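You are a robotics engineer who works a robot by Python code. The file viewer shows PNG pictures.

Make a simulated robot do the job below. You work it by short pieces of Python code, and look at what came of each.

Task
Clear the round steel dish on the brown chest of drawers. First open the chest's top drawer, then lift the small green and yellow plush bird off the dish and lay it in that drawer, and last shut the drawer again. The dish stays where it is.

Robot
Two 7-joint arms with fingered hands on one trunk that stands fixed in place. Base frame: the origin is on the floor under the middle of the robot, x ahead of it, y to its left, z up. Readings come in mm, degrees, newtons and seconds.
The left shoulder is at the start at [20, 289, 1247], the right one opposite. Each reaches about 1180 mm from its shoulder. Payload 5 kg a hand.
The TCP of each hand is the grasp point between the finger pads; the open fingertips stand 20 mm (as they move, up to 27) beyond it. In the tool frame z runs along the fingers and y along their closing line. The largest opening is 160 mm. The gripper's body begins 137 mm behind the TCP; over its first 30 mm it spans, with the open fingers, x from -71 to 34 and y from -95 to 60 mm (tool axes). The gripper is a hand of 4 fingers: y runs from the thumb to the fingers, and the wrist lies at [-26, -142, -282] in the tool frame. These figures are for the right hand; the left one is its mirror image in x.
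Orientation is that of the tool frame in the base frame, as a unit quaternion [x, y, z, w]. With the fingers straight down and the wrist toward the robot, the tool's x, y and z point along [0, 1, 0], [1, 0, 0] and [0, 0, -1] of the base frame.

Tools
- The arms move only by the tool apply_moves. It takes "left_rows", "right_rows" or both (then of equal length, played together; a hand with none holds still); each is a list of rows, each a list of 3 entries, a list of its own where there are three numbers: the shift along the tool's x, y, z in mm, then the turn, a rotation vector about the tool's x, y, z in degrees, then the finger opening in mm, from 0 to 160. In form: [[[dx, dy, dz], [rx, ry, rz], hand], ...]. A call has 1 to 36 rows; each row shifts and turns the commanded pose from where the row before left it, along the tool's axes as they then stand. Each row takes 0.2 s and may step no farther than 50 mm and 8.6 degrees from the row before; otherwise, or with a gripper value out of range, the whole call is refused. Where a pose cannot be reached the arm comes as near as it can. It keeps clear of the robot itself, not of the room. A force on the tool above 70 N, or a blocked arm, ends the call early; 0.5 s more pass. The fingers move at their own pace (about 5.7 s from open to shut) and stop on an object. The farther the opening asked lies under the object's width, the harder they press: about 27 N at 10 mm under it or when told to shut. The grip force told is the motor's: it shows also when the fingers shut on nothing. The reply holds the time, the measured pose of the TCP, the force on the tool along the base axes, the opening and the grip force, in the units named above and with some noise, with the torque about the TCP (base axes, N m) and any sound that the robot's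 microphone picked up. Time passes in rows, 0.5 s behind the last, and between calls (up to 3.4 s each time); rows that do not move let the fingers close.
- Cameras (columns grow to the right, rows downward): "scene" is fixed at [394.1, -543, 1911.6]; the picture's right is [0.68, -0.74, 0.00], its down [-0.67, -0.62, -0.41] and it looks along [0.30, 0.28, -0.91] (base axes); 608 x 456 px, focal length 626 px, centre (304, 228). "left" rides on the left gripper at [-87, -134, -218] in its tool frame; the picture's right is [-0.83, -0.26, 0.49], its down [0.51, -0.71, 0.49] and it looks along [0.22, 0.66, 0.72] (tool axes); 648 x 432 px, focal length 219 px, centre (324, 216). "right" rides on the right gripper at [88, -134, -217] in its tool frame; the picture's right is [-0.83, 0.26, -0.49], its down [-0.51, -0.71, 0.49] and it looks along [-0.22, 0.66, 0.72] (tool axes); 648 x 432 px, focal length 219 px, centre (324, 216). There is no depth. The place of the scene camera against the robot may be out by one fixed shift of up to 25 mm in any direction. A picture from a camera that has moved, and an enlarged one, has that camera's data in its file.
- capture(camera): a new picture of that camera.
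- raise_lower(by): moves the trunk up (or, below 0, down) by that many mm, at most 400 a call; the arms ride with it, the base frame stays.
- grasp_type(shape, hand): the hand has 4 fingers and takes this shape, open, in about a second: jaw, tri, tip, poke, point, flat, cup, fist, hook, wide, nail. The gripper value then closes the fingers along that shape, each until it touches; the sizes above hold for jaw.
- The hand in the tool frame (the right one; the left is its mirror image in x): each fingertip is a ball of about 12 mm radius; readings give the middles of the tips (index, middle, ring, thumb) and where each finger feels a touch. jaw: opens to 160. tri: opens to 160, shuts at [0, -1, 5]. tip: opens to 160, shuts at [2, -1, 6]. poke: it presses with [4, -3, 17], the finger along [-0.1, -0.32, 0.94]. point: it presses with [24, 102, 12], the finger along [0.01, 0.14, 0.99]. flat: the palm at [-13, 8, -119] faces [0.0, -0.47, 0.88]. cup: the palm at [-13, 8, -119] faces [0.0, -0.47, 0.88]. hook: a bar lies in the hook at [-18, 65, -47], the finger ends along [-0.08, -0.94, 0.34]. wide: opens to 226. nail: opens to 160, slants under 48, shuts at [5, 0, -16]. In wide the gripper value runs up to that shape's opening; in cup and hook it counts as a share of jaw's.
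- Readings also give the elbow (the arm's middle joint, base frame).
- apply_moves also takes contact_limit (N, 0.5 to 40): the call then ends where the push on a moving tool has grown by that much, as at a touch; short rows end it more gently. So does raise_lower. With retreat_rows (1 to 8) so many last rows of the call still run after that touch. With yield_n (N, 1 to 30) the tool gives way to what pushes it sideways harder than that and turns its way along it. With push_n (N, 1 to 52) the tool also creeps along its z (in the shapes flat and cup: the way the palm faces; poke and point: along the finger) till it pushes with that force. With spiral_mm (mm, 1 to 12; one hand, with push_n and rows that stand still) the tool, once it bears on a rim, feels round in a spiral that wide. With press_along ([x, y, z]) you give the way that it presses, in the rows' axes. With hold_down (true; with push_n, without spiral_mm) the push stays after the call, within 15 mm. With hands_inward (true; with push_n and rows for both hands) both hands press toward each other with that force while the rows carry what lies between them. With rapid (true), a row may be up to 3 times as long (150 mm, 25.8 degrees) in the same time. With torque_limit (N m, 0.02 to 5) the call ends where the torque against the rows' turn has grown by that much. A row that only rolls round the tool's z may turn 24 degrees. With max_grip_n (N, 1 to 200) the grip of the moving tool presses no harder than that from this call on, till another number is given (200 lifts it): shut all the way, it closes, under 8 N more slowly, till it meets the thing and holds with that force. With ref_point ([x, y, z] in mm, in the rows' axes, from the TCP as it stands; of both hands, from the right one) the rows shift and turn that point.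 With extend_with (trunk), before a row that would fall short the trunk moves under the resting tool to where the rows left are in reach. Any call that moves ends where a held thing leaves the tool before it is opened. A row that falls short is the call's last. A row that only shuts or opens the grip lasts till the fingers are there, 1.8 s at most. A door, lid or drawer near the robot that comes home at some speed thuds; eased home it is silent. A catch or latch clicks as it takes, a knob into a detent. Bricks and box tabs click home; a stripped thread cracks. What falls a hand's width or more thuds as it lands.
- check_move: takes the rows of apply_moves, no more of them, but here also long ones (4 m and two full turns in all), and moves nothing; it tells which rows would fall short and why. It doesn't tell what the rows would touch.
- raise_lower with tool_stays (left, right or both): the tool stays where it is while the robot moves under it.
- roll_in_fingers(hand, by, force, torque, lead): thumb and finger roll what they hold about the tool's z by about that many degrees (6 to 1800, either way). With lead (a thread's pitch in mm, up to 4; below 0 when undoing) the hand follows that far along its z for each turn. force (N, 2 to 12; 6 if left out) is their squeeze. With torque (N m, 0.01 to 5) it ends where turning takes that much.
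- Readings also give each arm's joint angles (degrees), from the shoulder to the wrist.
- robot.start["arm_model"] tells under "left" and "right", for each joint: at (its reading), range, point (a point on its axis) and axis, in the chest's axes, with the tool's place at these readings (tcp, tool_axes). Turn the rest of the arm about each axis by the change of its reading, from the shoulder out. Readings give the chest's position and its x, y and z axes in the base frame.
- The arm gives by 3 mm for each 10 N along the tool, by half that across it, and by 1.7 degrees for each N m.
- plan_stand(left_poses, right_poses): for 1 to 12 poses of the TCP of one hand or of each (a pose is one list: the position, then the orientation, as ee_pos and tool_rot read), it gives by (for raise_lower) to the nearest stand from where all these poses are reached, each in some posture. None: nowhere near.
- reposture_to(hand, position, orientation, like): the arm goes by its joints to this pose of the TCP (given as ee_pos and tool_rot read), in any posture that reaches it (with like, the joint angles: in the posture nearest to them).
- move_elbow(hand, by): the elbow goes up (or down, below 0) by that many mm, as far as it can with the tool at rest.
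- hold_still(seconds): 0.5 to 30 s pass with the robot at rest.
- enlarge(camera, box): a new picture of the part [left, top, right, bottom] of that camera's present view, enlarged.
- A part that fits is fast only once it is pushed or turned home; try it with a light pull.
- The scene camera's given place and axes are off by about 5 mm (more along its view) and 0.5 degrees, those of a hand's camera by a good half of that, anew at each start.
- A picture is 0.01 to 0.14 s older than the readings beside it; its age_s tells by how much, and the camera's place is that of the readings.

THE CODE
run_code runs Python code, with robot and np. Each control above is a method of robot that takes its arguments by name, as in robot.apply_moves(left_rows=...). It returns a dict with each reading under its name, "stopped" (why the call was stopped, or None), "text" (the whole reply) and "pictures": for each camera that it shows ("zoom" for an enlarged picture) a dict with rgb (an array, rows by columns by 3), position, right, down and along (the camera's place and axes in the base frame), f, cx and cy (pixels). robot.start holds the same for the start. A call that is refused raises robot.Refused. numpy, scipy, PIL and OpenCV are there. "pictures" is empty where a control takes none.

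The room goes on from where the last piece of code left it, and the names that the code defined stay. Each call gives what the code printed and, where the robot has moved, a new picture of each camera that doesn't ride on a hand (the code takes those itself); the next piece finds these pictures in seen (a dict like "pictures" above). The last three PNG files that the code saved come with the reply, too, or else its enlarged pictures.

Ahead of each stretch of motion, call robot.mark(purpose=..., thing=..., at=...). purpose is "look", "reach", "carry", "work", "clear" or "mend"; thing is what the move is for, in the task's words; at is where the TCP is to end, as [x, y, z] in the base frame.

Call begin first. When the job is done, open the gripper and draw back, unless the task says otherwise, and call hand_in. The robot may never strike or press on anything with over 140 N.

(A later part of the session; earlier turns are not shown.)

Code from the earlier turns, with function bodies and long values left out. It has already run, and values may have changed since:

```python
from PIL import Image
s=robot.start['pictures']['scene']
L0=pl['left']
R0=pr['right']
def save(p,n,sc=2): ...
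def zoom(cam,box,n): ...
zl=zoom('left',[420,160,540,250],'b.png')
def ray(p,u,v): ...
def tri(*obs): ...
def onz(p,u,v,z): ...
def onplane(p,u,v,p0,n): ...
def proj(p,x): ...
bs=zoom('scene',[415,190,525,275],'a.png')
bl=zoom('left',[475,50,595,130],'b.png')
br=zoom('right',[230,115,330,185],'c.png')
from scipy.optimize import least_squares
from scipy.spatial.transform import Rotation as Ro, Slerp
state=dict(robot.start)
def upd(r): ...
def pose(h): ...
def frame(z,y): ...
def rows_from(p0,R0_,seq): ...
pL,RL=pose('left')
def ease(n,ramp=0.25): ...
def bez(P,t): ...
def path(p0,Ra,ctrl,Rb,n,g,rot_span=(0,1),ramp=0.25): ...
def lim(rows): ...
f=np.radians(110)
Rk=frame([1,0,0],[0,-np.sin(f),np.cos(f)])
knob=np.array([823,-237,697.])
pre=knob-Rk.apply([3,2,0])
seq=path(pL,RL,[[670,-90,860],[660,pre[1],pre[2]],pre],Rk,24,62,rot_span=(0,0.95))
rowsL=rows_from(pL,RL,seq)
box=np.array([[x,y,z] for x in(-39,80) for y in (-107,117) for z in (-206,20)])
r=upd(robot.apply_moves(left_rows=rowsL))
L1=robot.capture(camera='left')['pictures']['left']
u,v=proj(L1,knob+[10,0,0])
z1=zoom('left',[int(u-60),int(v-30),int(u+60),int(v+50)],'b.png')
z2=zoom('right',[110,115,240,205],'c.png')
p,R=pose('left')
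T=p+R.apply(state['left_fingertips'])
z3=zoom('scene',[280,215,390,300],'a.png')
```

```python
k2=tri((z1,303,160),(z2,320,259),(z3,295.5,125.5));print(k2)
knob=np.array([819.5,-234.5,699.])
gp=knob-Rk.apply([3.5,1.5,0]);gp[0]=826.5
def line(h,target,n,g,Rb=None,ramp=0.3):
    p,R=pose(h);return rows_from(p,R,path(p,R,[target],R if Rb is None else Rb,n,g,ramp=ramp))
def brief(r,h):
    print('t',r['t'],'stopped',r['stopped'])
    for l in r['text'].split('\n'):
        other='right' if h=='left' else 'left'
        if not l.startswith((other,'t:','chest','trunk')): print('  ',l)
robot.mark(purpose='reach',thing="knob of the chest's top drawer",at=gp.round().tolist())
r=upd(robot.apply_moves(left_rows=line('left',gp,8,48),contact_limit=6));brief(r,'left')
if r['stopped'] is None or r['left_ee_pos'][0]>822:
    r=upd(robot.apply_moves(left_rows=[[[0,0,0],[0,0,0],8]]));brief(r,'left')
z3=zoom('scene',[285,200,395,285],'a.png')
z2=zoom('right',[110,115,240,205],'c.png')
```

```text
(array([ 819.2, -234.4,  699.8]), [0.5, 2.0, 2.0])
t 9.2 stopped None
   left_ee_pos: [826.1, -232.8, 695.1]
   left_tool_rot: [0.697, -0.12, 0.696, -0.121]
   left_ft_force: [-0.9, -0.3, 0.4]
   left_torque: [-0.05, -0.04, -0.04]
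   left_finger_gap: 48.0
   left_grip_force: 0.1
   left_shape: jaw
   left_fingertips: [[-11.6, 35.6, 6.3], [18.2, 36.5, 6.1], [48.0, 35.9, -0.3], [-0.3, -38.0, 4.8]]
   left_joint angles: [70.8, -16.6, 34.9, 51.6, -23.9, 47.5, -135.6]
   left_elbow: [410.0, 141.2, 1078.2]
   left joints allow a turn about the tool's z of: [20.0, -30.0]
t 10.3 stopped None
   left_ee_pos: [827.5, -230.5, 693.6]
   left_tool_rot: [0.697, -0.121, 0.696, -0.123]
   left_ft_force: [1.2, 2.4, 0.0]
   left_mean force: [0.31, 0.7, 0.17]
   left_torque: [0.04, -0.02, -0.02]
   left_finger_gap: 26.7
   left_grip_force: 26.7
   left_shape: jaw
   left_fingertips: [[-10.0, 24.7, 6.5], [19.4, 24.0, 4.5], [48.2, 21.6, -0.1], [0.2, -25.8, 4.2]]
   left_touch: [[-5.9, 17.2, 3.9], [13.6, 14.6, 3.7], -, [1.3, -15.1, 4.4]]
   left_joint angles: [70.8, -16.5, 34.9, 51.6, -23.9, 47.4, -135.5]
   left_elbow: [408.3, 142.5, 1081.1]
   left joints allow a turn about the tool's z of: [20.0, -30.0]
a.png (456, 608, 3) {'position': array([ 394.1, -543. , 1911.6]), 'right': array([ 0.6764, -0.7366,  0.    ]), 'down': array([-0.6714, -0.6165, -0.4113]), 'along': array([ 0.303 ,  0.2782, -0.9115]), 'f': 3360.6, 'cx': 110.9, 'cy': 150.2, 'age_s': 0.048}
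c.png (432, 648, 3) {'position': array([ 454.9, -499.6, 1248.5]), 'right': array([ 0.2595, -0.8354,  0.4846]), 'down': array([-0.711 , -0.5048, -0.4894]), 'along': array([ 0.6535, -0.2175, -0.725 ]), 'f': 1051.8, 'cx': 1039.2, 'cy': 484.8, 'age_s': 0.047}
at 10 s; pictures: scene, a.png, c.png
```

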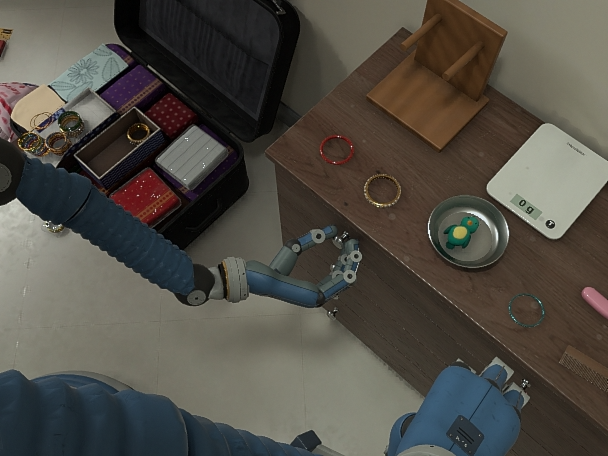

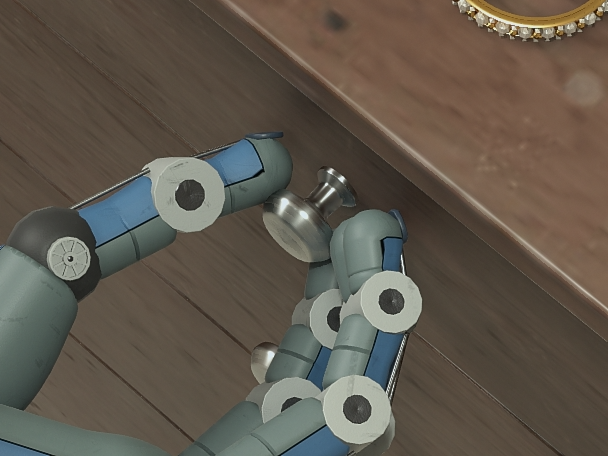

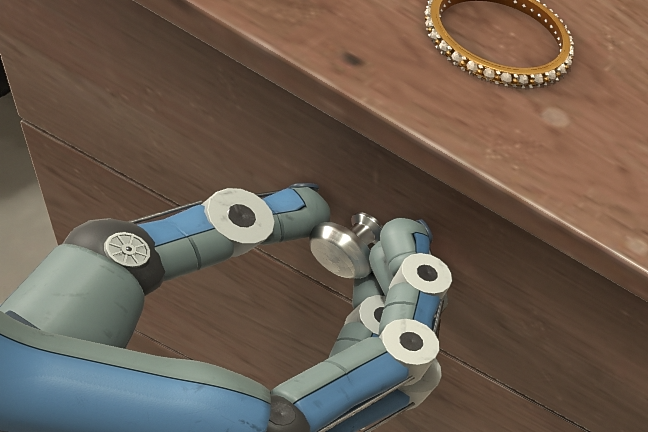

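```python
p_closed,_=pose('left')
tgt=p_closed+[-230,0,0]
rows=line('left',tgt,18,8);print(lim(rows));print(robot.check_move(left_rows=rows)['text'])
robot.mark(purpose='work',thing="the chest's top drawer",at=tgt.round().tolist())
r=upd(robot.apply_moves(left_rows=rows,yield_n=10));brief(r,'left')
R1=robot.capture(camera='right')['pictures']['right'];save(R1,'r.png')
S1=robot.capture(camera='scene')['pictures']['scene'];save(S1,'s.png')
```

```text
(np.float64(16.313080978159828), np.float64(0.0))
every row is in reach
left fingertips at the last pose, as now bent (base frame): [[602.0, -252.0, 678.0], [601.0, -262.0, 705.0], [596.0, -268.0, 733.0], [600.0, -209.0, 704.0]]
t 14.3 stopped None
   left_ee_pos: [601.9, -229.4, 695.7]
   left_tool_rot: [0.696, -0.12, 0.697, -0.124]
   left_ft_force: [11.7, 1.8, -0.8]
   left_torque: [0.08, -0.02, -0.02]
   left_finger_gap: 23.4
   left_grip_force: 27.1
   left_shape: jaw
   left_fingertips: [[-11.1, 24.7, 6.9], [19.9, 23.1, 5.5], [47.7, 20.0, 0.1], [-1.1, -23.7, 3.8]]
   left_touch: [[-6.5, 17.0, 6.4], [13.6, 15.6, 6.3], -, [0.8, -13.6, 3.6]]
   left_joint angles: [73.8, -18.8, 32.5, 84.9, -14.5, 78.5, -145.4]
   left_elbow: [413.5, 126.7, 1103.1]
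   left joints allow a turn about the tool's z of: [20.0, -70.0]
at 14 s; pictures: scene, r.png, s.png
```

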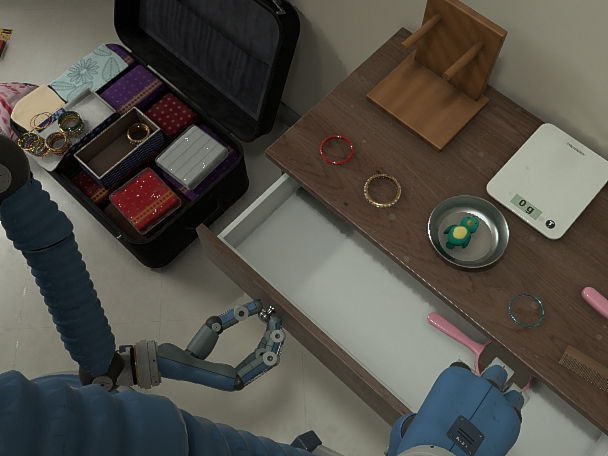

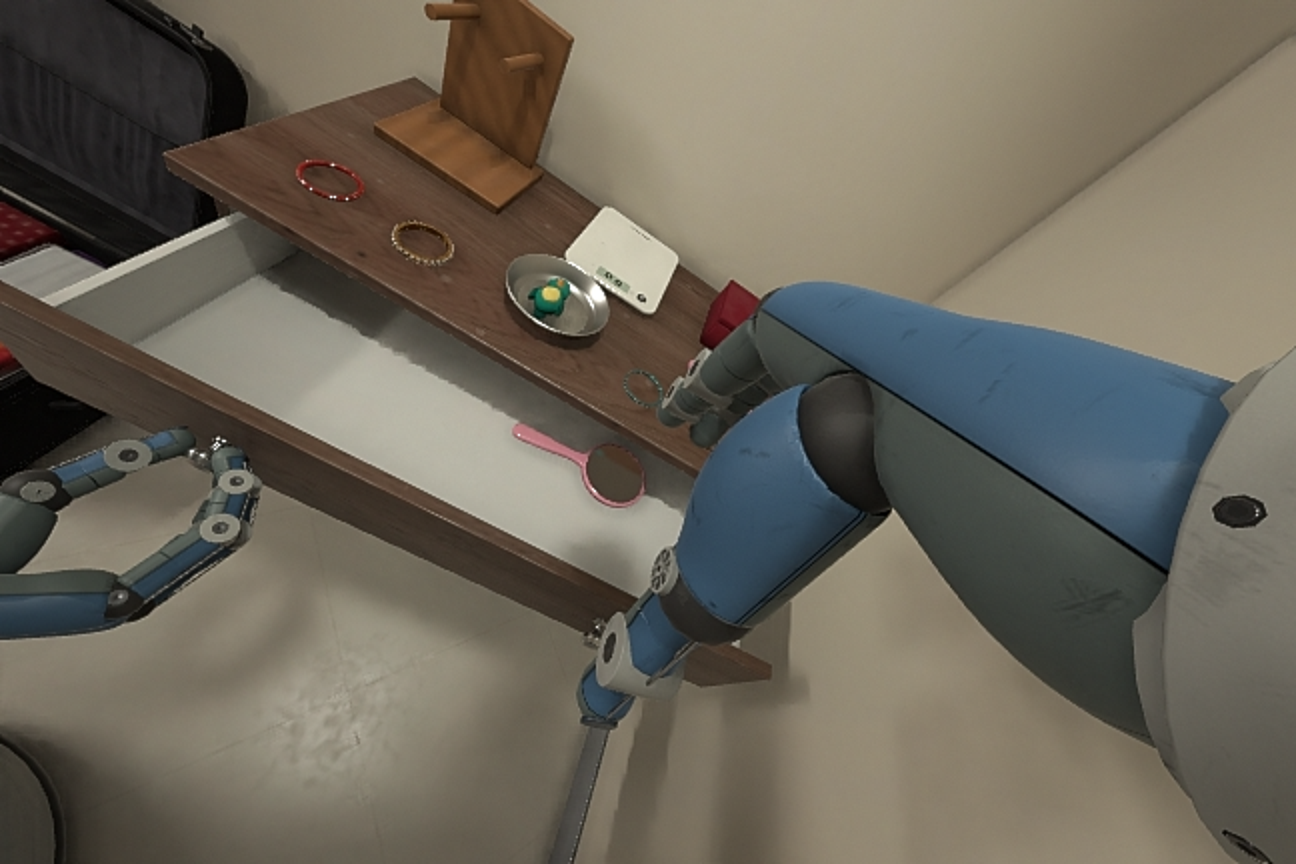

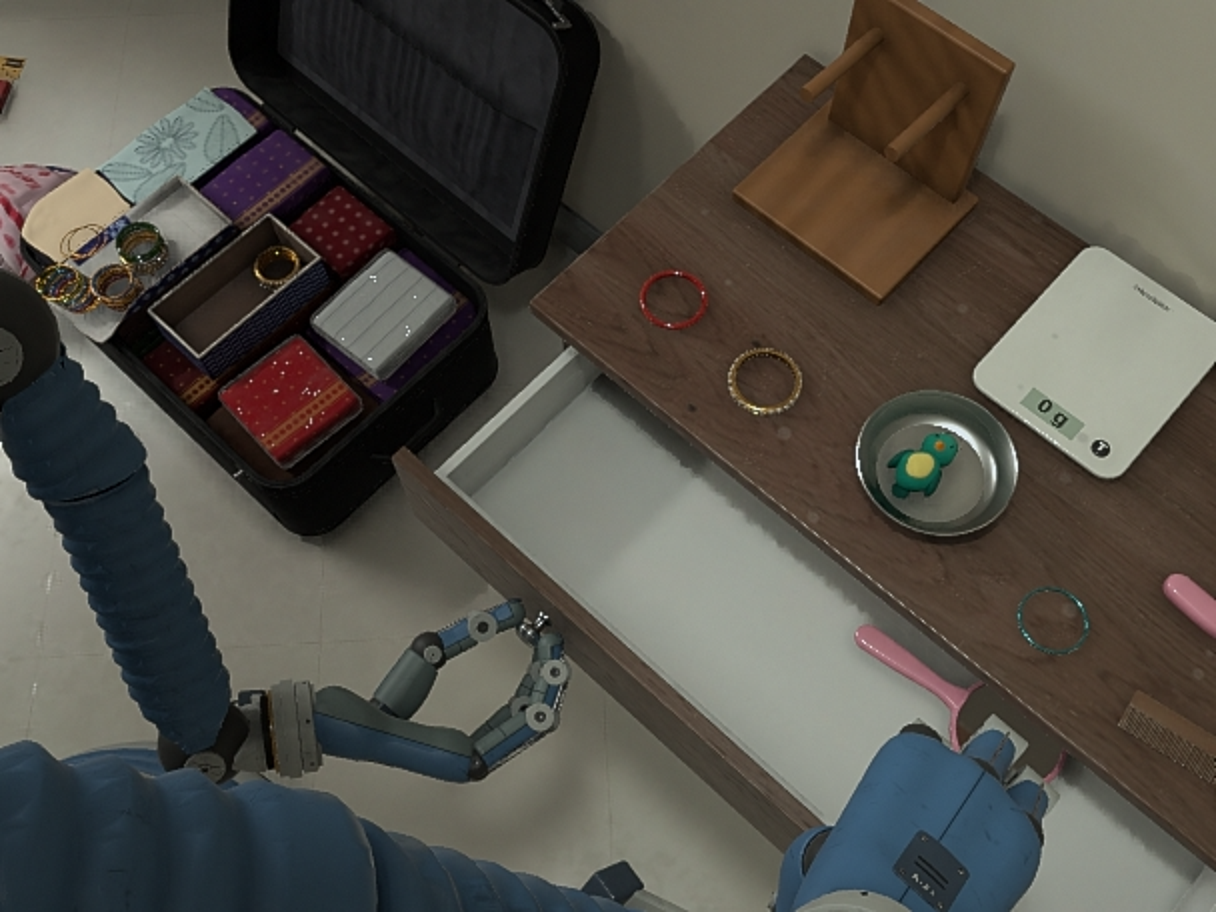

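```python
def cs(p):
    q=dict(p);q['position']=p['position']+np.array([0.5,10.5,0]);return q
print('peg R',tri((cs(s),445,77.5),(L0,393.5,65),(R0,253.5,32.5)))
print('peg L',tri((cs(s),404,46.5),(L0,353,92),(R0,215,6)))
print('stand top',tri((cs(s),506,33),(L0,379,30),(R0,286,20)))
print('stand base',tri((cs(s),440,149),(L0,429,117),(R0,248.5,104)))
print('beak',tri((cs(bs),307,168),(bl,249,177),(br,329,155)))
m1=zoom('scene',[400,290,540,395],'a.png')
m2=zoom('right',[235,195,345,268],'b.png')
m3=zoom('scene',[185,160,325,265],'c.png')
```

```text
peg R (array([1103.3, -233.8,  982.7]), [3.2, 2.8, 4.5])
peg L (array([1110.3, -130.1,  979.4]), [3.6, 4.2, 0.7])
stand top (array([1228.7, -265.7, 1016.7]), [1.2, 1.3, 1.7])
stand base (array([1079.5, -279.7,  813.9]), [3.0, 1.8, 2.4])
beak (array([ 970.2, -426.7,  850. ]), [2.5, 1.8, 2.9])
a.png (456, 608, 3) {'position': array([ 394.1, -543. , 1911.6]), 'right': array([ 0.6764, -0.7366,  0.    ]), 'down': array([-0.6714, -0.6165, -0.4113]), 'along': array([ 0.303 ,  0.2782, -0.9115]), 'f': 2720.5, 'cx': -416.9, 'cy': -269.3, 'age_s': 0.052}
b.png (432, 648, 3) {'position': array([ 454.9, -500. , 1248.4]), 'right': array([ 0.2594, -0.8355,  0.4844]), 'down': array([-0.7112, -0.5046, -0.4894]), 'along': array([ 0.6533, -0.2176, -0.7252]), 'f': 1290.8, 'cx': 524.3, 'cy': 124.7, 'age_s': 0.052}
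c.png (456, 608, 3) {'position': array([ 394.1, -543. , 1911.6]), 'right': array([ 0.6764, -0.7366,  0.    ]), 'down': array([-0.6714, -0.6165, -0.4113]), 'along': array([ 0.303 ,  0.2782, -0.9115]), 'f': 2720.5, 'cx': 516.8, 'cy': 295.3, 'age_s': 0.052}
at 14 s; pictures: a.png, b.png, c.png
```

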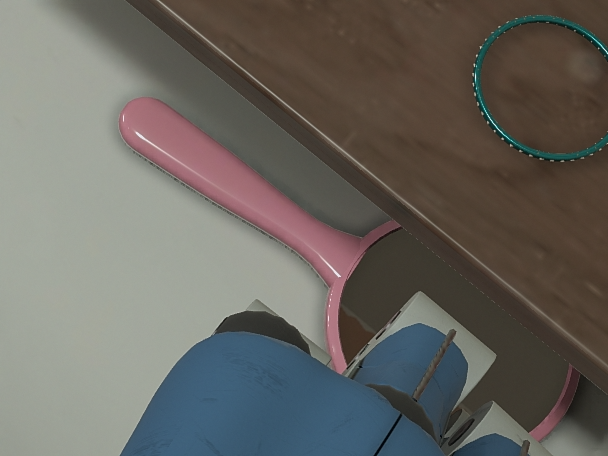

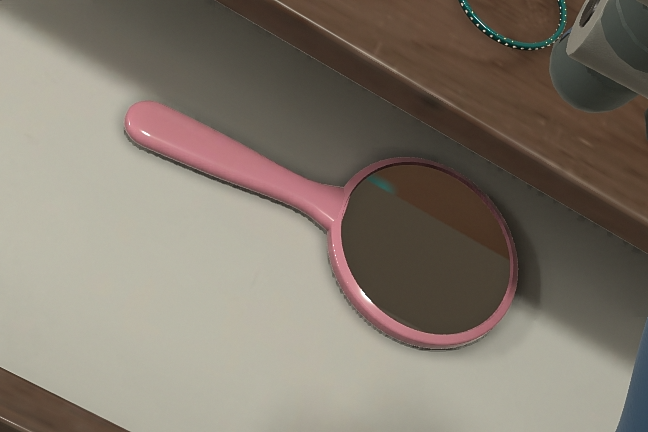

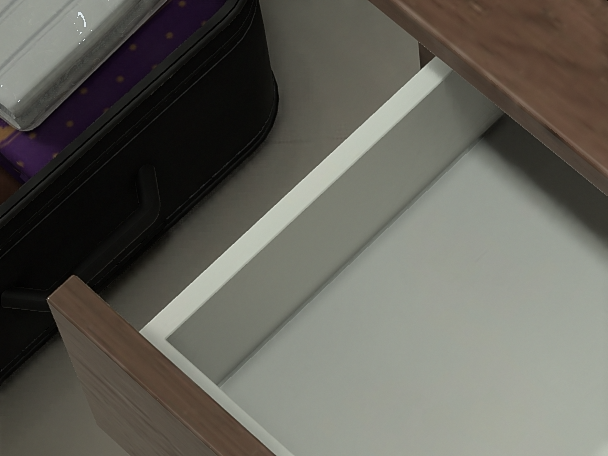

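```python
print('handle end',tri((cs(m1),143,121),(m2,146,120)),'neck',tri((cs(m1),362,237),(m2,344,186)))
print('front top corner',onplane(cs(m3),48,299,[623,0,0],[1,0,0]),onz(cs(m3),75,276,778), 'side top',onplane(cs(m3),139,331,[641,0,0],[1,0,0]))
c=onplane(cs(m3),139,331,[641,0,0],[1,0,0]);ci=onz(cs(m3),166,337,c[2]);print(ci,onplane(cs(m3),220,386,ci,[0,1,0]),onplane(cs(m3),500,118,ci,[0,1,0]))
print(onplane(R1,140/2,343/2,ci,[0,1,0]),onplane(R1,250/2,278/2,ci,[0,1,0]))
pR,RR=pose('right')
a_=np.radians(12);ps=np.radians(3);Rb=frame([np.sin(a_),0,-np.cos(a_)],[np.sin(ps),-np.cos(ps),0])
gb=np.array([947,-427,826.]);preb=gb-Rb.apply([0,0,75])
seq=path(pR,RR,[[760,-500,1030],preb-Rb.apply([0,0,110]),preb],Rb,20,62,rot_span=(0,0.9))
rowsR=rows_from(pR,RR,seq);print(lim(rowsR),preb)
Rp=frame([0.05,0,-1],[np.sin(ps),-np.cos(ps),0])
ext=rows_from(preb,Rb,[(gb,Rb,60),(preb,Rb,60),([765,-420,880],Rp,60),([765,-420,760],Rp,60),([765,-420,655],Rp,60)])
print(robot.check_move(right_rows=rowsR+ext)['text'])
```

```text
handle end (array([ 831.2, -482.7,  686.7]), [1.6, 1.6]) neck (array([ 857.2, -588.9,  684.2]), [2.7, 2.7])
front top corner [623.  -34.8 788.8] [641.5 -30.7 778. ] side top [641.  -74.3 783.4]
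[647.2 -85.4 783.4] [668.2 -85.4 687.8] [868.9 -85.4 686.7]
[696.3 -85.4 671.6] [840.1 -85.4 675.4]
(np.float64(26.24877879064091), np.float64(5.9409977276548425)) [ 931.40662319 -427.          899.36107006]
every row is in reach
right fingertips at the last pose, as now bent (base frame): [[782.0, -510.0, 653.0], [752.0, -512.0, 650.0], [723.0, -515.0, 655.0], [761.0, -327.0, 653.0]]
at 14 s; pictures: scene
```

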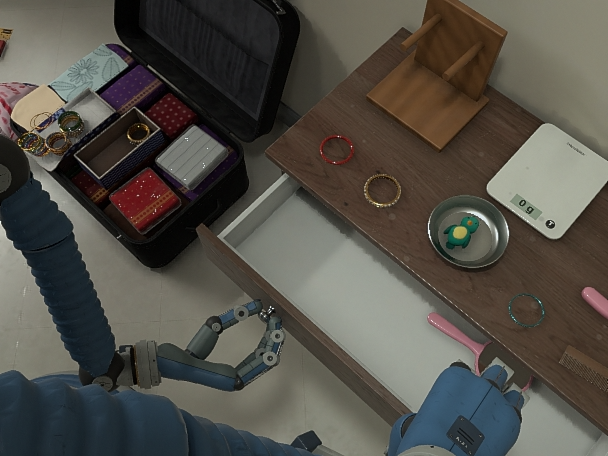

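```python
robot.mark(purpose='reach',thing="plush bird",at=preb.round().tolist())
r=upd(robot.grasp_type(shape='tri',hand='right'));print(r['right_fingertips'],r['left_ft_force'],r['left_shape'])
r=upd(robot.apply_moves(right_rows=rowsR));print(r['text'])
R2=robot.capture(camera='right')['pictures']['right'];save(R2,'r.png')
u,v=proj(R2,[955,-428,830]);print(u,v)
b1=zoom('right',[int(u-66),int(v-48),int(u+66),int(v+40)],'b.png')
b2=zoom('scene',[400,170,540,275],'a.png')
```

```text
[[15.4, 90.9, 5.5], [-15.4, 92.4, 6.0], [-45.1, -11.0, -82.9], [-0.4, -92.7, 3.0]] [12.1, 2.5, -0.2] jaw
t: 20.2
left_ee_pos: [601.6, -229.4, 695.7]
left_tool_rot: [0.696, -0.121, 0.697, -0.124]
left_ft_force: [11.4, 2.1, -0.7]
left_torque: [0.06, 0.03, -0.06]
left_finger_gap: 23.4
left_grip_force: 26.6
left_shape: jaw
left_fingertips: [[-11.1, 24.7, 6.9], [19.9, 23.1, 5.5], [47.7, 20.0, 0.1], [-1.1, -23.7, 3.8]]
left_touch: [[-5.7, 16.6, 6.8], [14.3, 15.2, 5.8], -, [1.0, -13.4, 3.7]]
left_joint angles: [73.7, -19.0, 32.4, 84.9, -14.4, 78.8, -145.7]
left_elbow: [412.3, 127.2, 1101.5]
right_ee_pos: [933.2, -426.2, 899.0]
right_tool_rot: [0.994, 0.026, 0.103, 0.002]
right_ft_force: [0.0, 0.0, -0.7]
right_torque: [-0.03, -0.02, 0.01]
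right_finger_gap: 61.6
right_grip_force: 0.1
right_shape: tri
right_fingertips: [[14.9, 42.7, 6.5], [-15.9, 43.2, 6.0], [-45.4, -10.6, -87.7], [-0.4, -44.9, 5.0]]
right_joint angles: [107.9, -3.4, -7.0, 47.9, -37.9, -54.1, 114.2]
right_elbow: [457.9, -266.6, 1352.4]
right joints allow a turn about the tool's z of: [10.0, -150.0]
trunk travel left (down, up): [-249.0, 441.0]
chest position: [12.1, -3.7, 1246.3]
chest axes: [[1.0, 0.0001, -0.0096], [-0.0001, 1.0, 0.0026], [0.0096, -0.0026, 1.0]]
297.3 275.8
b.png (432, 648, 3) {'position': array([ 967.2, -288.7, 1127.2]), 'right': array([-0.9022, -0.3023,  0.3076]), 'down': array([-0.4303,  0.6822, -0.5911]), 'along': array([-0.0311, -0.6657, -0.7456]), 'f': 1075.7, 'cx': 456.5, 'cy': -54.0, 'age_s': 0.031}
a.png (456, 608, 3) {'position': array([ 394.1, -543. , 1911.6]), 'right': array([ 0.6764, -0.7366,  0.    ]), 'down': array([-0.6714, -0.6165, -0.4113]), 'along': array([ 0.303 ,  0.2782, -0.9115]), 'f': 2720.5, 'cx': -416.9, 'cy': 251.9, 'age_s': 0.031}
at 20 s; pictures: scene, r.png, b.png, a.png
```

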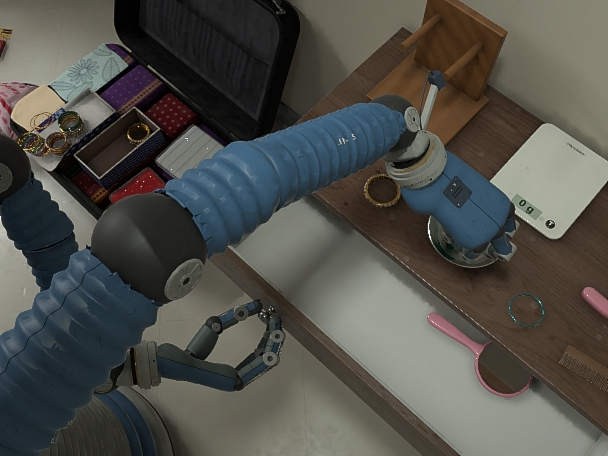

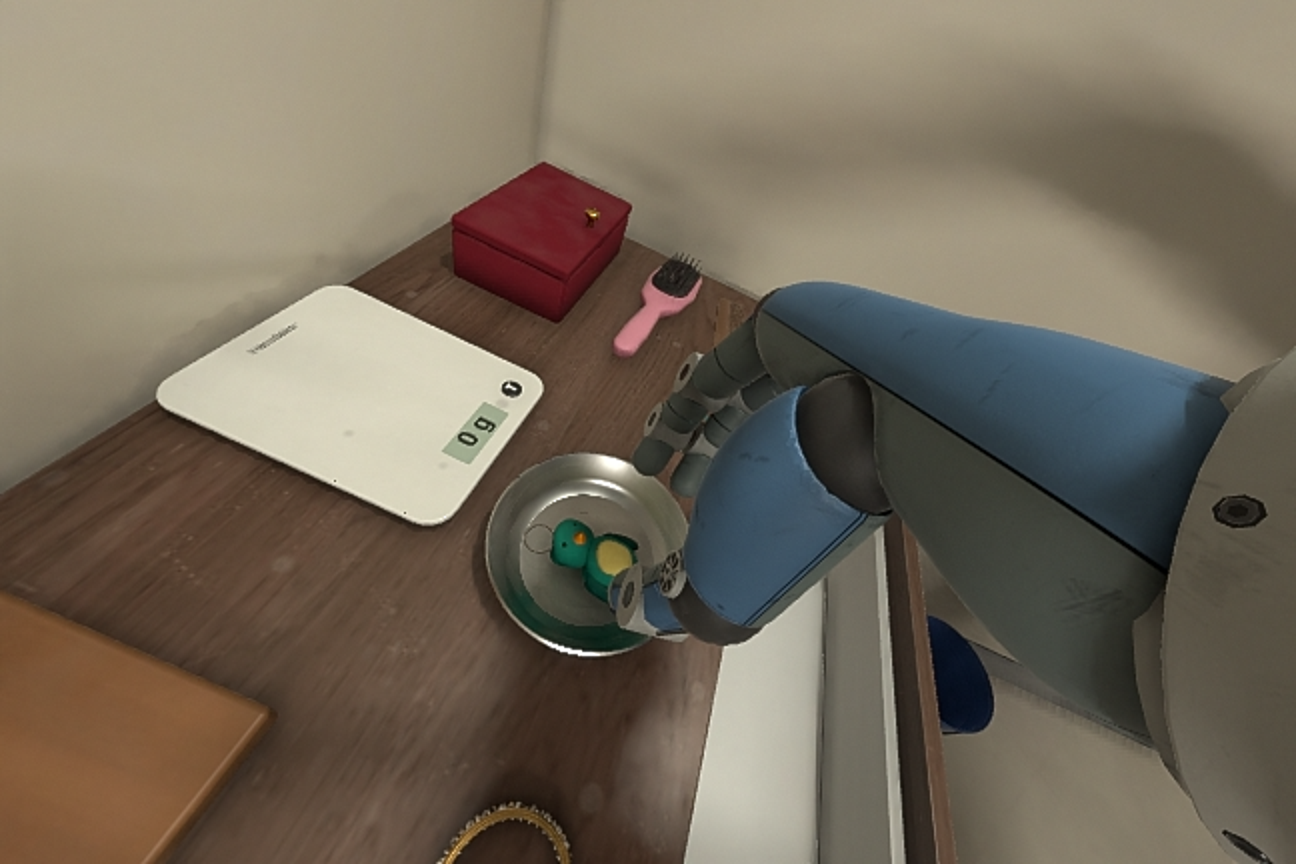

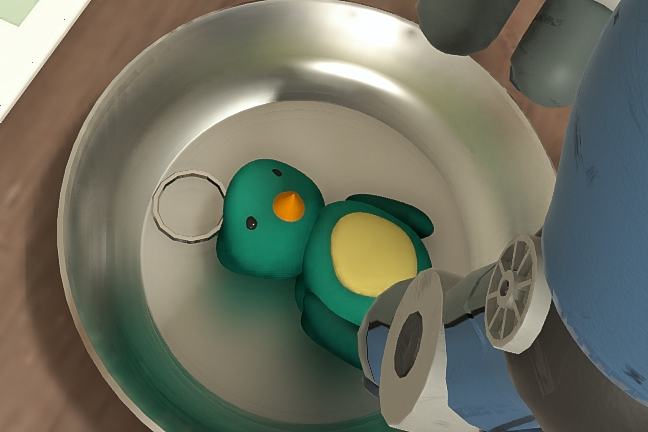

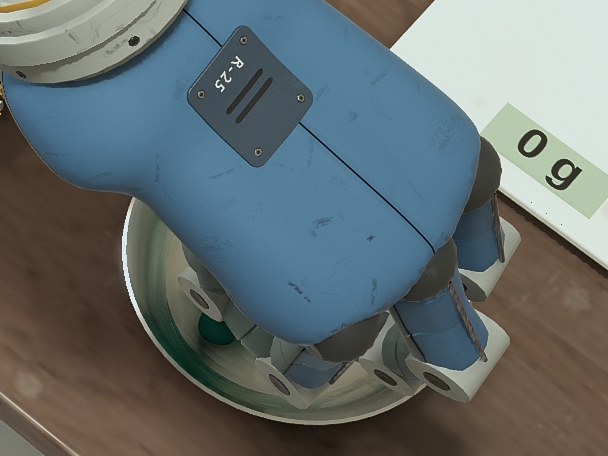

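```python
print('beak',tri((cs(bs),307,168),(bl,249,177),(br,329,155),(b1,294,196)),tri((br,329,155),(b1,294,196)))
print('eyeL',tri((cs(bs),296,150),(bl,208,205),(br,313,151),(b1,252,223)))
print('eyeR',tri((cs(bs),335,180),(br,346,173),(b1,277,173)))
print('belly',tri((cs(bs),251,226),(bl,302,218),(br,296,195),(b1,375,251)))
print('wingR tip',tri((cs(bs),270,309),(bl,385,232),(br,316,263),(b1,429,231)))
print('wingR root',tri((cs(bs),305,240),(b1,350,199)))
print('wingL root',tri((cs(bs),230,188),(bl,232,262),(b1,305,310)))
print('wingL tip',tri((cs(bs),168,232),(bl,262,302),(br,227,208)))
p,R=pose('right');T=p+R.apply(state['right_fingertips']);print([proj(R2,t)*2 for t in T]);print([proj(b1,t) for t in T])
pts=[(57,230),(70,150),(110,85),(170,28),(68,300),(100,370),(150,428),(480,68),(530,125),(555,180)]
for z in (830,835,838):
    P=np.array([onz(b1,u,v,z) for u,v in pts])[:,:2]
    r_=least_squares(lambda c:np.linalg.norm(P-c[:2],axis=1)-c[2],[*P.mean(0),70]);print(z,r_.x.round(1),np.abs(r_.fun).max().round(1))
pts=[(140,250),(160,180),(220,122),(300,101),(380,118),(440,170),(160,330),(220,395),(300,422)]
for z in (803,808):
    P=np.array([onz(b1,u,v,z) for u,v in pts])[:,:2]
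    r_=least_squares(lambda c:np.linalg.norm(P-c[:2],axis=1)-c[2],[*P.mean(0),70]);print(z,r_.x.round(1),np.abs(r_.fun).max().round(1))
# top view of the scene picture at wing height
import cv2
X,Y=np.meshgrid(np.linspace(1040,880,800),np.linspace(-350,-510,800),indexing='ij')
def warp(p,z):
    rr=np.stack([X,Y,np.full_like(X,z)],-1)-p['position'];zz=rr@p['along']
    im=cv2.remap(p['rgb'],(p['cx']+p['f']*(rr@p['right'])/zz).astype('f4'),(p['cy']+p['f']*(rr@p['down'])/zz).astype('f4'),cv2.INTER_LINEAR).copy()
    for i in range(0,800,100):
        cv2.line(im,(i,0),(i,799),(255,255,255),1);cv2.line(im,(0,i),(799,i),(255,255,255),1)
        cv2.putText(im,str(-350-i//5),(i+2,12),0,0.4,(255,255,0));cv2.putText(im,str(1040-i//5),(2,i-2),0,0.4,(255,255,0))
    return im
Image.fromarray(np.hstack([warp(cs(bs),824),warp(b1,824)])).save('w.png')
```

```text
beak (array([ 969.5, -426.5,  850.5]), [2.4, 2.0, 2.9, 0.8]) (array([ 969.2, -425.7,  853.5]), [1.2, 1.2])
eyeL (array([ 977.1, -418.3,  841.6]), [2.5, 2.2, 3.0, 1.1])
eyeR (array([ 976.1, -435.9,  843.4]), [2.3, 2.0, 1.8])
belly (array([ 942.1, -424.9,  843.6]), [2.4, 1.9, 2.7, 0.6])
wingR tip (array([ 928.4, -446.6,  828. ]), [2.6, 2.2, 3.1, 1.6])
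wingR root (array([ 953.8, -442.3,  832.6]), [0.7, 0.7])
wingL root (array([ 953.7, -409.1,  828.5]), [2.1, 0.6, 2.3])
wingL tip (array([ 930.2, -402.9,  826.3]), [3.0, 1.5, 2.6])
[array([644.2, 463.6]), array([682.6, 485. ]), array([821. , 525.4]), array([626.4, 598.8])]
[array([447.2,  23.7]), array([541.3,  75.9]), array([881.1, 175.3]), array([403.6, 355.5])]
830 [ 957.6 -437.2   76.4] 0.8
835 [ 957.7 -434.7   75.1] 0.8
838 [ 957.8 -433.2   74.3] 0.8
803 [ 956.2 -436.9   52.7] 0.6
808 [ 956.4 -434.6   51.9] 0.6
at 20 s; pictures: w.png
```

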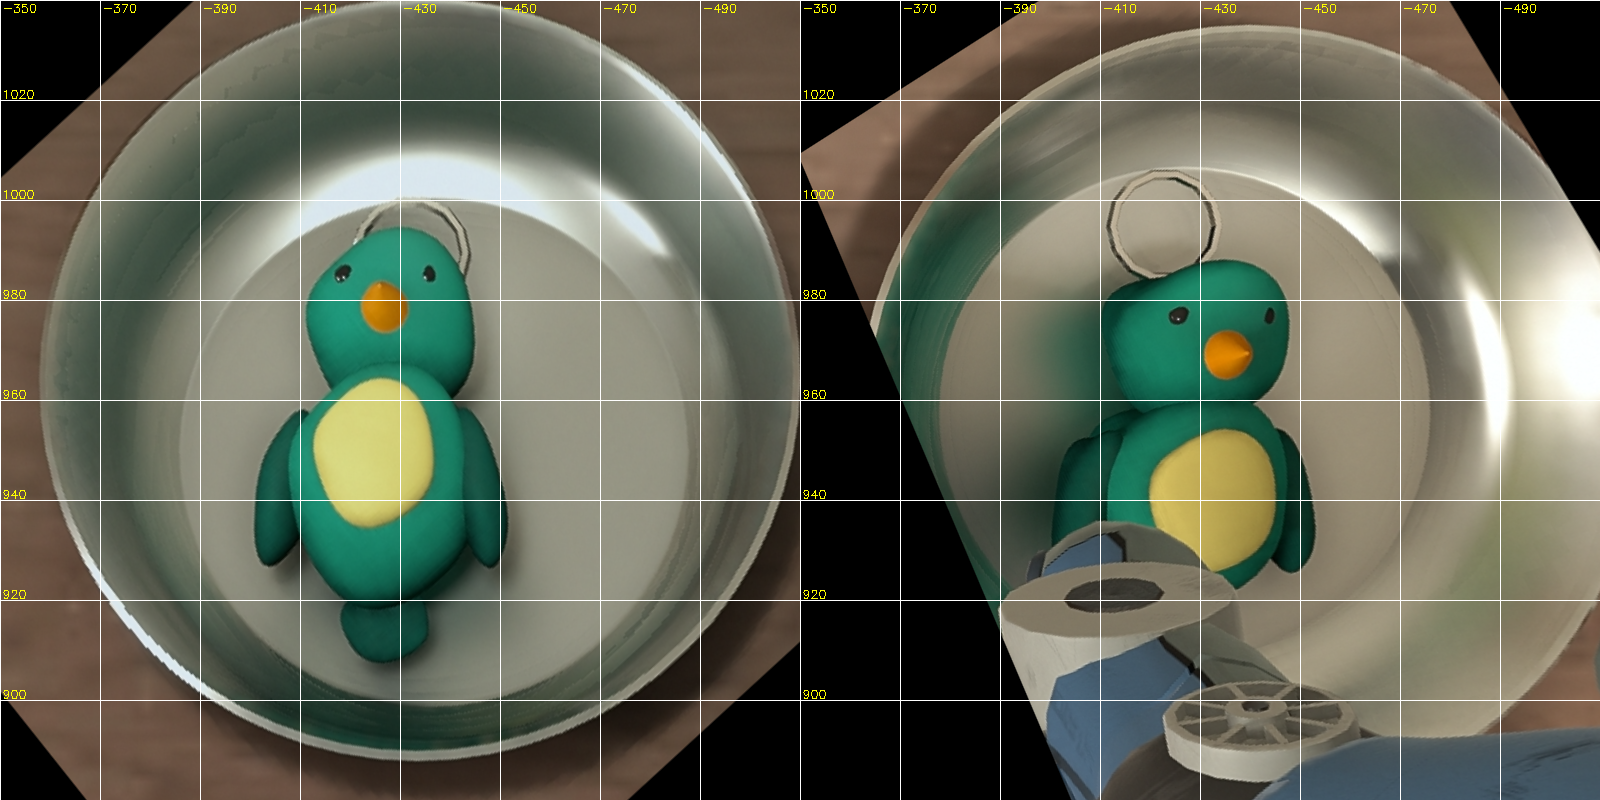

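```python
gb=np.array([948,-426.5,829.5])
robot.mark(purpose='reach',thing="plush bird",at=gb.round().tolist())
r=upd(robot.apply_moves(right_rows=line('right',gb,10,57),contact_limit=4));brief(r,'right')
R3=robot.capture(camera='right')['pictures']['right']
u,v=proj(R3,[955,-428,830])
b3=zoom('right',[int(u-81),int(v-56),int(u+81),int(v+52)],'b.png')
b4=zoom('scene',[400,170,540,275],'a.png')
```

```text
t 23.9 stopped stopped in row 10 (right hand): the force on the tool changed by as much as was asked; the commanded pose now lies on the row's line, as far along as the tool got
   right_ee_pos: [945.5, -427.7, 837.0]
   right_tool_rot: [0.994, 0.026, 0.104, 0.003]
   right_ft_force: [-0.8, -0.1, 0.9]
   right_torque: [-0.04, 0.02, -0.03]
   right_finger_gap: 56.8
   right_grip_force: 0.0
   right_shape: tri
   right_fingertips: [[14.5, 40.6, 5.6], [-14.8, 41.7, 5.2], [-45.4, -10.6, -87.7], [-0.4, -41.9, 4.3]]
   right_touch: [-, [-19.6, 72.9, -1.5], -, -]
   right_joint angles: [98.9, -3.0, -7.9, 37.9, -37.0, -55.1, 113.9]
   right_elbow: [467.9, -268.2, 1279.6]
   right joints allow a turn about the tool's z of: [0.0, -140.0]
   stopped in row 10 (right hand): the force on the tool changed by as much as was asked; the commanded pose now lies on the row's line, as far along as the tool got
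b.png (432, 648, 3) {'position': array([ 980.1, -288.6, 1065.5]), 'right': array([-0.9026, -0.3017,  0.307 ]), 'down': array([-0.4294,  0.6814, -0.5927]), 'along': array([-0.0304, -0.6669, -0.7446]), 'f': 876.5, 'cx': 352.0, 'cy': 44.0, 'age_s': 0.033}
a.png (456, 608, 3) {'position': array([ 394.1, -543. , 1911.6]), 'right': array([ 0.6764, -0.7366,  0.    ]), 'down': array([-0.6714, -0.6165, -0.4113]), 'along': array([ 0.303 ,  0.2782, -0.9115]), 'f': 2720.5, 'cx': -416.9, 'cy': 251.9, 'age_s': 0.033}
at 24 s; pictures: scene, b.png, a.png
```

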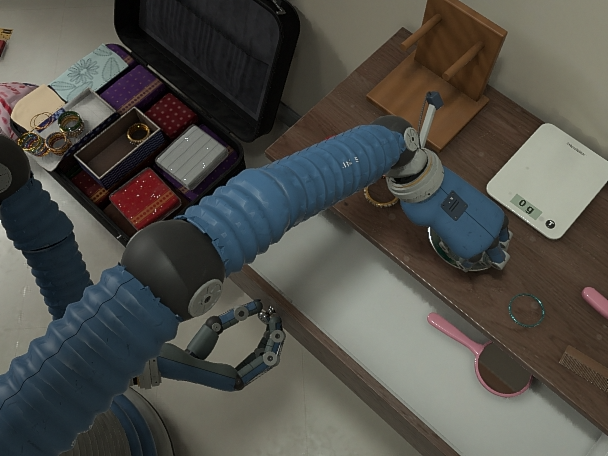

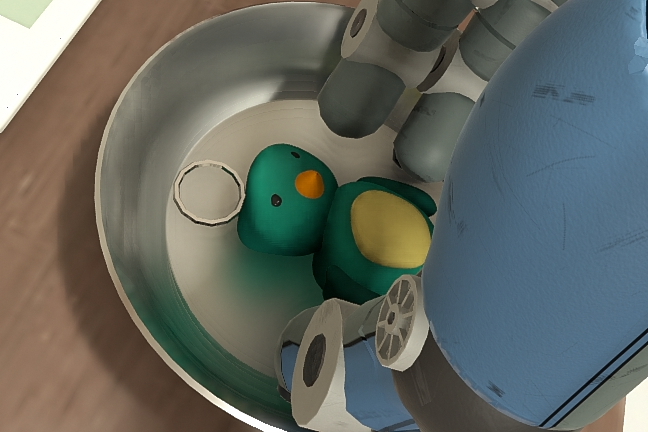

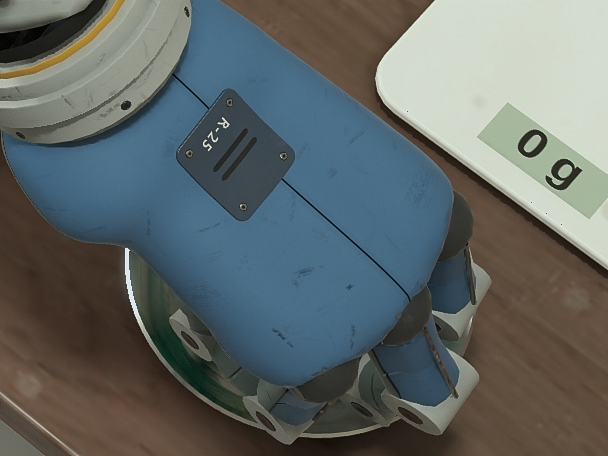

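```python
print('beak',onz(b3,313,175,850.5),onz(b1,294,196,850.5))
print('eyeL',onz(b3,276,200,841.6),onz(b1,252,223,841.6))
print('belly',onz(b3,391,229,843.6),onz(b1,375,251,843.6))
print('wingR tip',onz(b3,433,210,828),onz(b1,429,231,828))
pts=[(95,200),(105,135),(135,80),(185,32),(270,2),(105,265),(140,335),(200,400)]
P=np.array([onz(b3,u,v,835) for u,v in pts])[:,:2]
r_=least_squares(lambda c:np.linalg.norm(P-c[:2],axis=1)-c[2],[*P.mean(0),70]);print(r_.x.round(1),np.abs(r_.fun).max().round(1))
p,R=pose('right');T=p+R.apply(state['right_fingertips']);print(T, p+R.apply([-19.6,72.9,-1.5]))
Image.fromarray(np.hstack([warp(b1,830),warp(b3,830)])).save('w.png')
```

```text
beak [ 966.3 -428.7  850.5] [ 968.7 -426.1  850.5]
eyeL [ 972.8 -421.3  841.6] [ 976.  -417.9  841.6]
belly [ 938.3 -427.7  843.6] [ 941.5 -424.8  843.6]
wingR tip [ 924.2 -450.8  828. ] [ 927.1 -445.6  828. ]
[ 951.  -438.8   77.5] 0.5
[[ 962.89995788 -467.48859192  834.98024285]
 [ 934.24709591 -470.12031331  829.32802708]
 [ 882.44819081 -419.44180986  913.29601335]
 [ 943.8587417  -385.88075599  832.23375393]] [ 929.76447925 -501.52503649  835.24575548]
at 24 s; pictures: w.png
```

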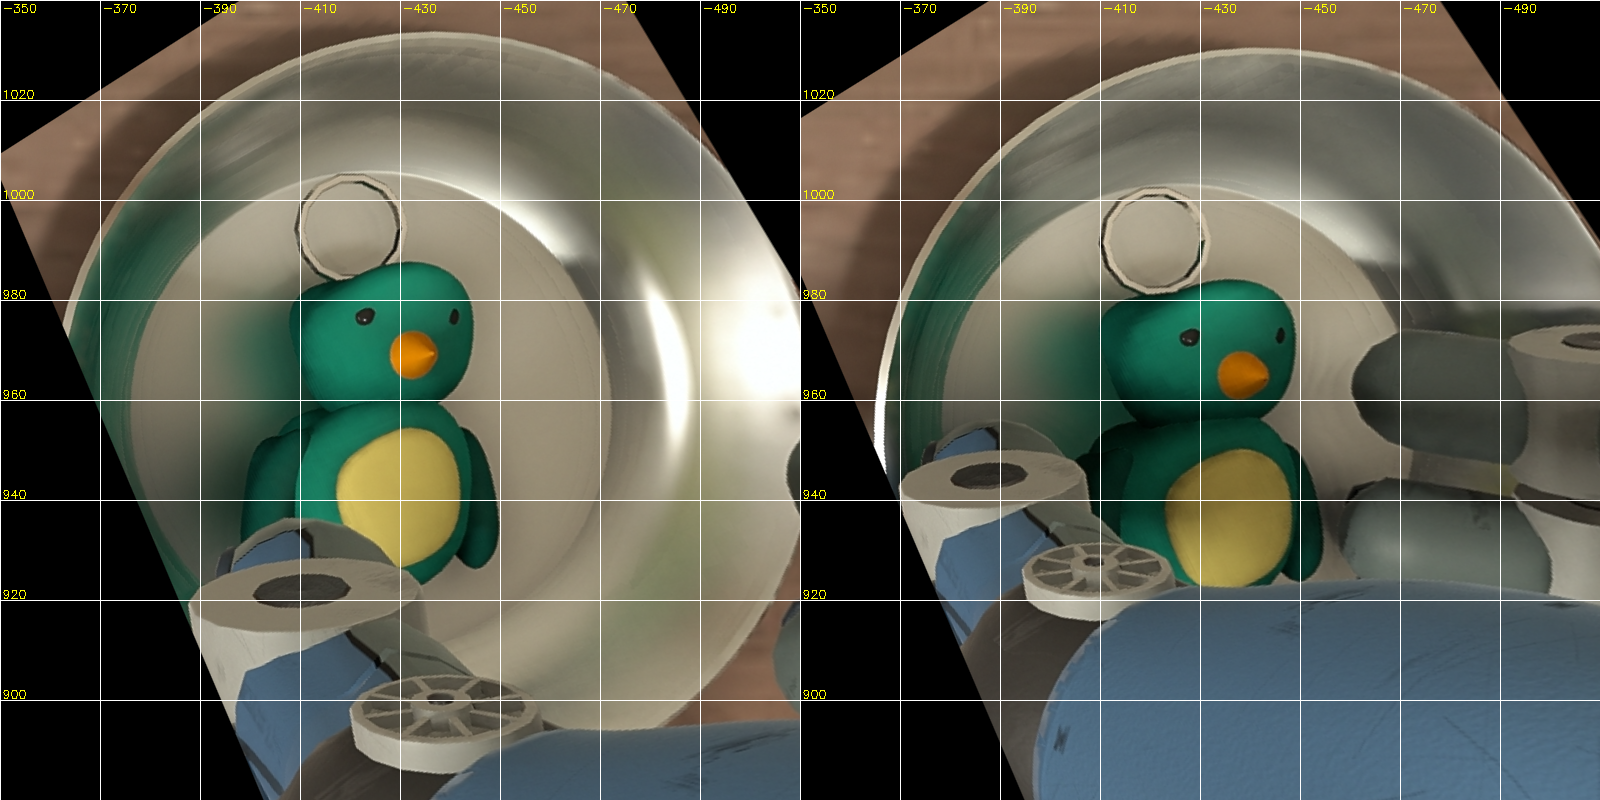

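```python
p,R=pose('right');t_=p+[0.5,1,-5]
robot.mark(purpose='reach',thing="plush bird",at=t_.round().tolist())
rows=rows_from(p,R,[(p+[0.2,0.5,-0.5],R,49),(p+[0.4,1,-3],R,49),(t_,R,49),(t_,R,0)])
r=upd(robot.apply_moves(right_rows=rows,max_grip_n=9));brief(r,'right')
b5=zoom('right',[int(u-81),int(v-56),int(u+81),int(v+52)],'b.png')
b4=zoom('scene',[400,170,540,275],'a.png')
```

```text
t 29.0 stopped None
   right_ee_pos: [945.2, -426.0, 832.9]
   right_tool_rot: [0.994, 0.025, 0.105, 0.003]
   right_ft_force: [0.6, 0.1, 0.2]
   right_torque: [-0.04, 0.05, -0.01]
   right_finger_gap: 14.3
   right_grip_force: 9.2
   right_shape: tri
   right_fingertips: [[15.4, 8.8, 7.1], [-15.6, 18.9, 6.2], [-45.4, -7.4, -102.9], [-1.9, -27.2, 4.3]]
   right_joint angles: [98.9, -3.2, -8.0, 38.4, -36.9, -54.7, 114.2]
   right_elbow: [469.4, -269.0, 1282.4]
   right joints allow a turn about the tool's z of: [0.0, -140.0]
b.png (432, 648, 3) {'position': array([ 979.5, -287.7, 1061.2]), 'right': array([-0.9029, -0.3012,  0.3066]), 'down': array([-0.4287,  0.6827, -0.5918]), 'along': array([-0.0311, -0.6657, -0.7455]), 'f': 876.5, 'cx': 352.0, 'cy': 44.0, 'age_s': 0.047}
a.png (456, 608, 3) {'position': array([ 394.1, -543. , 1911.6]), 'right': array([ 0.6764, -0.7366,  0.    ]), 'down': array([-0.6714, -0.6165, -0.4113]), 'along': array([ 0.303 ,  0.2782, -0.9115]), 'f': 2720.5, 'cx': -416.9, 'cy': 251.9, 'age_s': 0.046}
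at 30 s; pictures: scene, b.png, a.png
```

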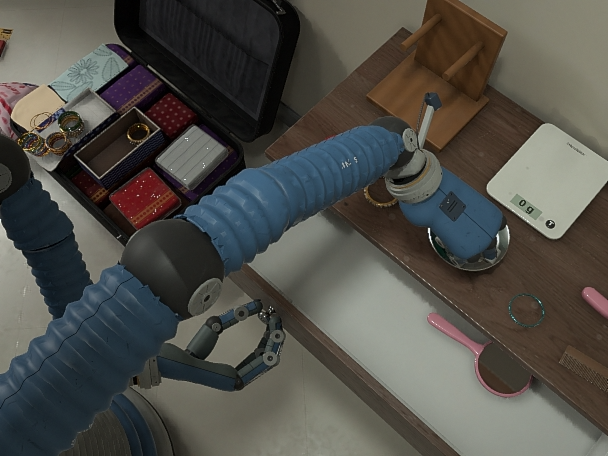

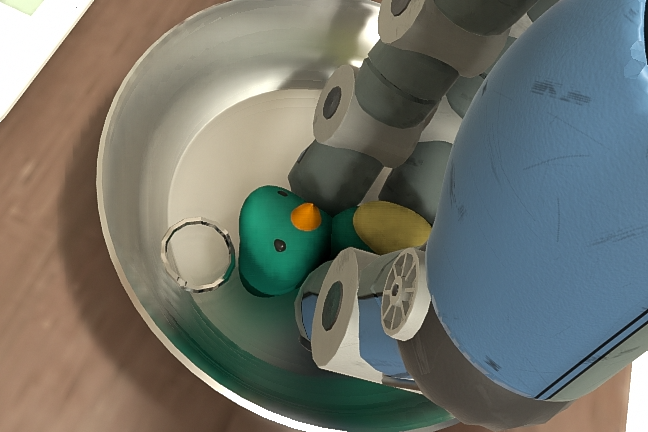

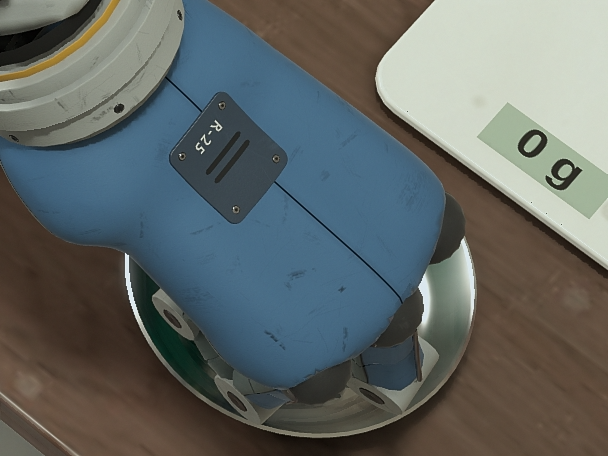

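```python
p,R=pose('right');pg=p.copy();t_=p+[-10,0,62]
robot.mark(purpose='carry',thing="plush bird",at=t_.round().tolist())
r=upd(robot.apply_moves(right_rows=line('right',t_,7,0)));brief(r,'right')
b6=zoom('right',[int(u-81),int(v-56),int(u+81),int(v+52)],'b.png')
b4=zoom('scene',[400,170,540,275],'a.png')
```

```text
t 31.5 stopped None
   right_ee_pos: [935.3, -425.5, 896.1]
   right_tool_rot: [0.994, 0.025, 0.104, 0.003]
   right_ft_force: [-0.7, 0.4, -1.0]
   right_torque: [-0.01, 0.0, 0.01]
   right_finger_gap: 14.3
   right_grip_force: 9.3
   right_shape: tri
   right_fingertips: [[15.4, 8.8, 7.1], [-15.6, 18.9, 6.2], [-45.4, -7.4, -102.9], [-1.9, -27.2, 4.3]]
   right_joint angles: [107.0, -4.0, -8.4, 46.8, -36.1, -54.0, 113.6]
   right_elbow: [459.5, -261.6, 1343.4]
   right joints allow a turn about the tool's z of: [10.0, -150.0]
b.png (432, 648, 3) {'position': array([ 968.1, -286.3, 1123.1]), 'right': array([-0.9028, -0.3023,  0.3059]), 'down': array([-0.429 ,  0.6822, -0.592 ]), 'along': array([-0.0297, -0.6657, -0.7456]), 'f': 876.5, 'cx': 352.0, 'cy': 44.0, 'age_s': 0.033}
a.png (456, 608, 3) {'position': array([ 394.1, -543. , 1911.6]), 'right': array([ 0.6764, -0.7366,  0.    ]), 'down': array([-0.6714, -0.6165, -0.4113]), 'along': array([ 0.303 ,  0.2782, -0.9115]), 'f': 2720.5, 'cx': -416.9, 'cy': 251.9, 'age_s': 0.034}
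at 31 s; pictures: scene, b.png, a.png
```

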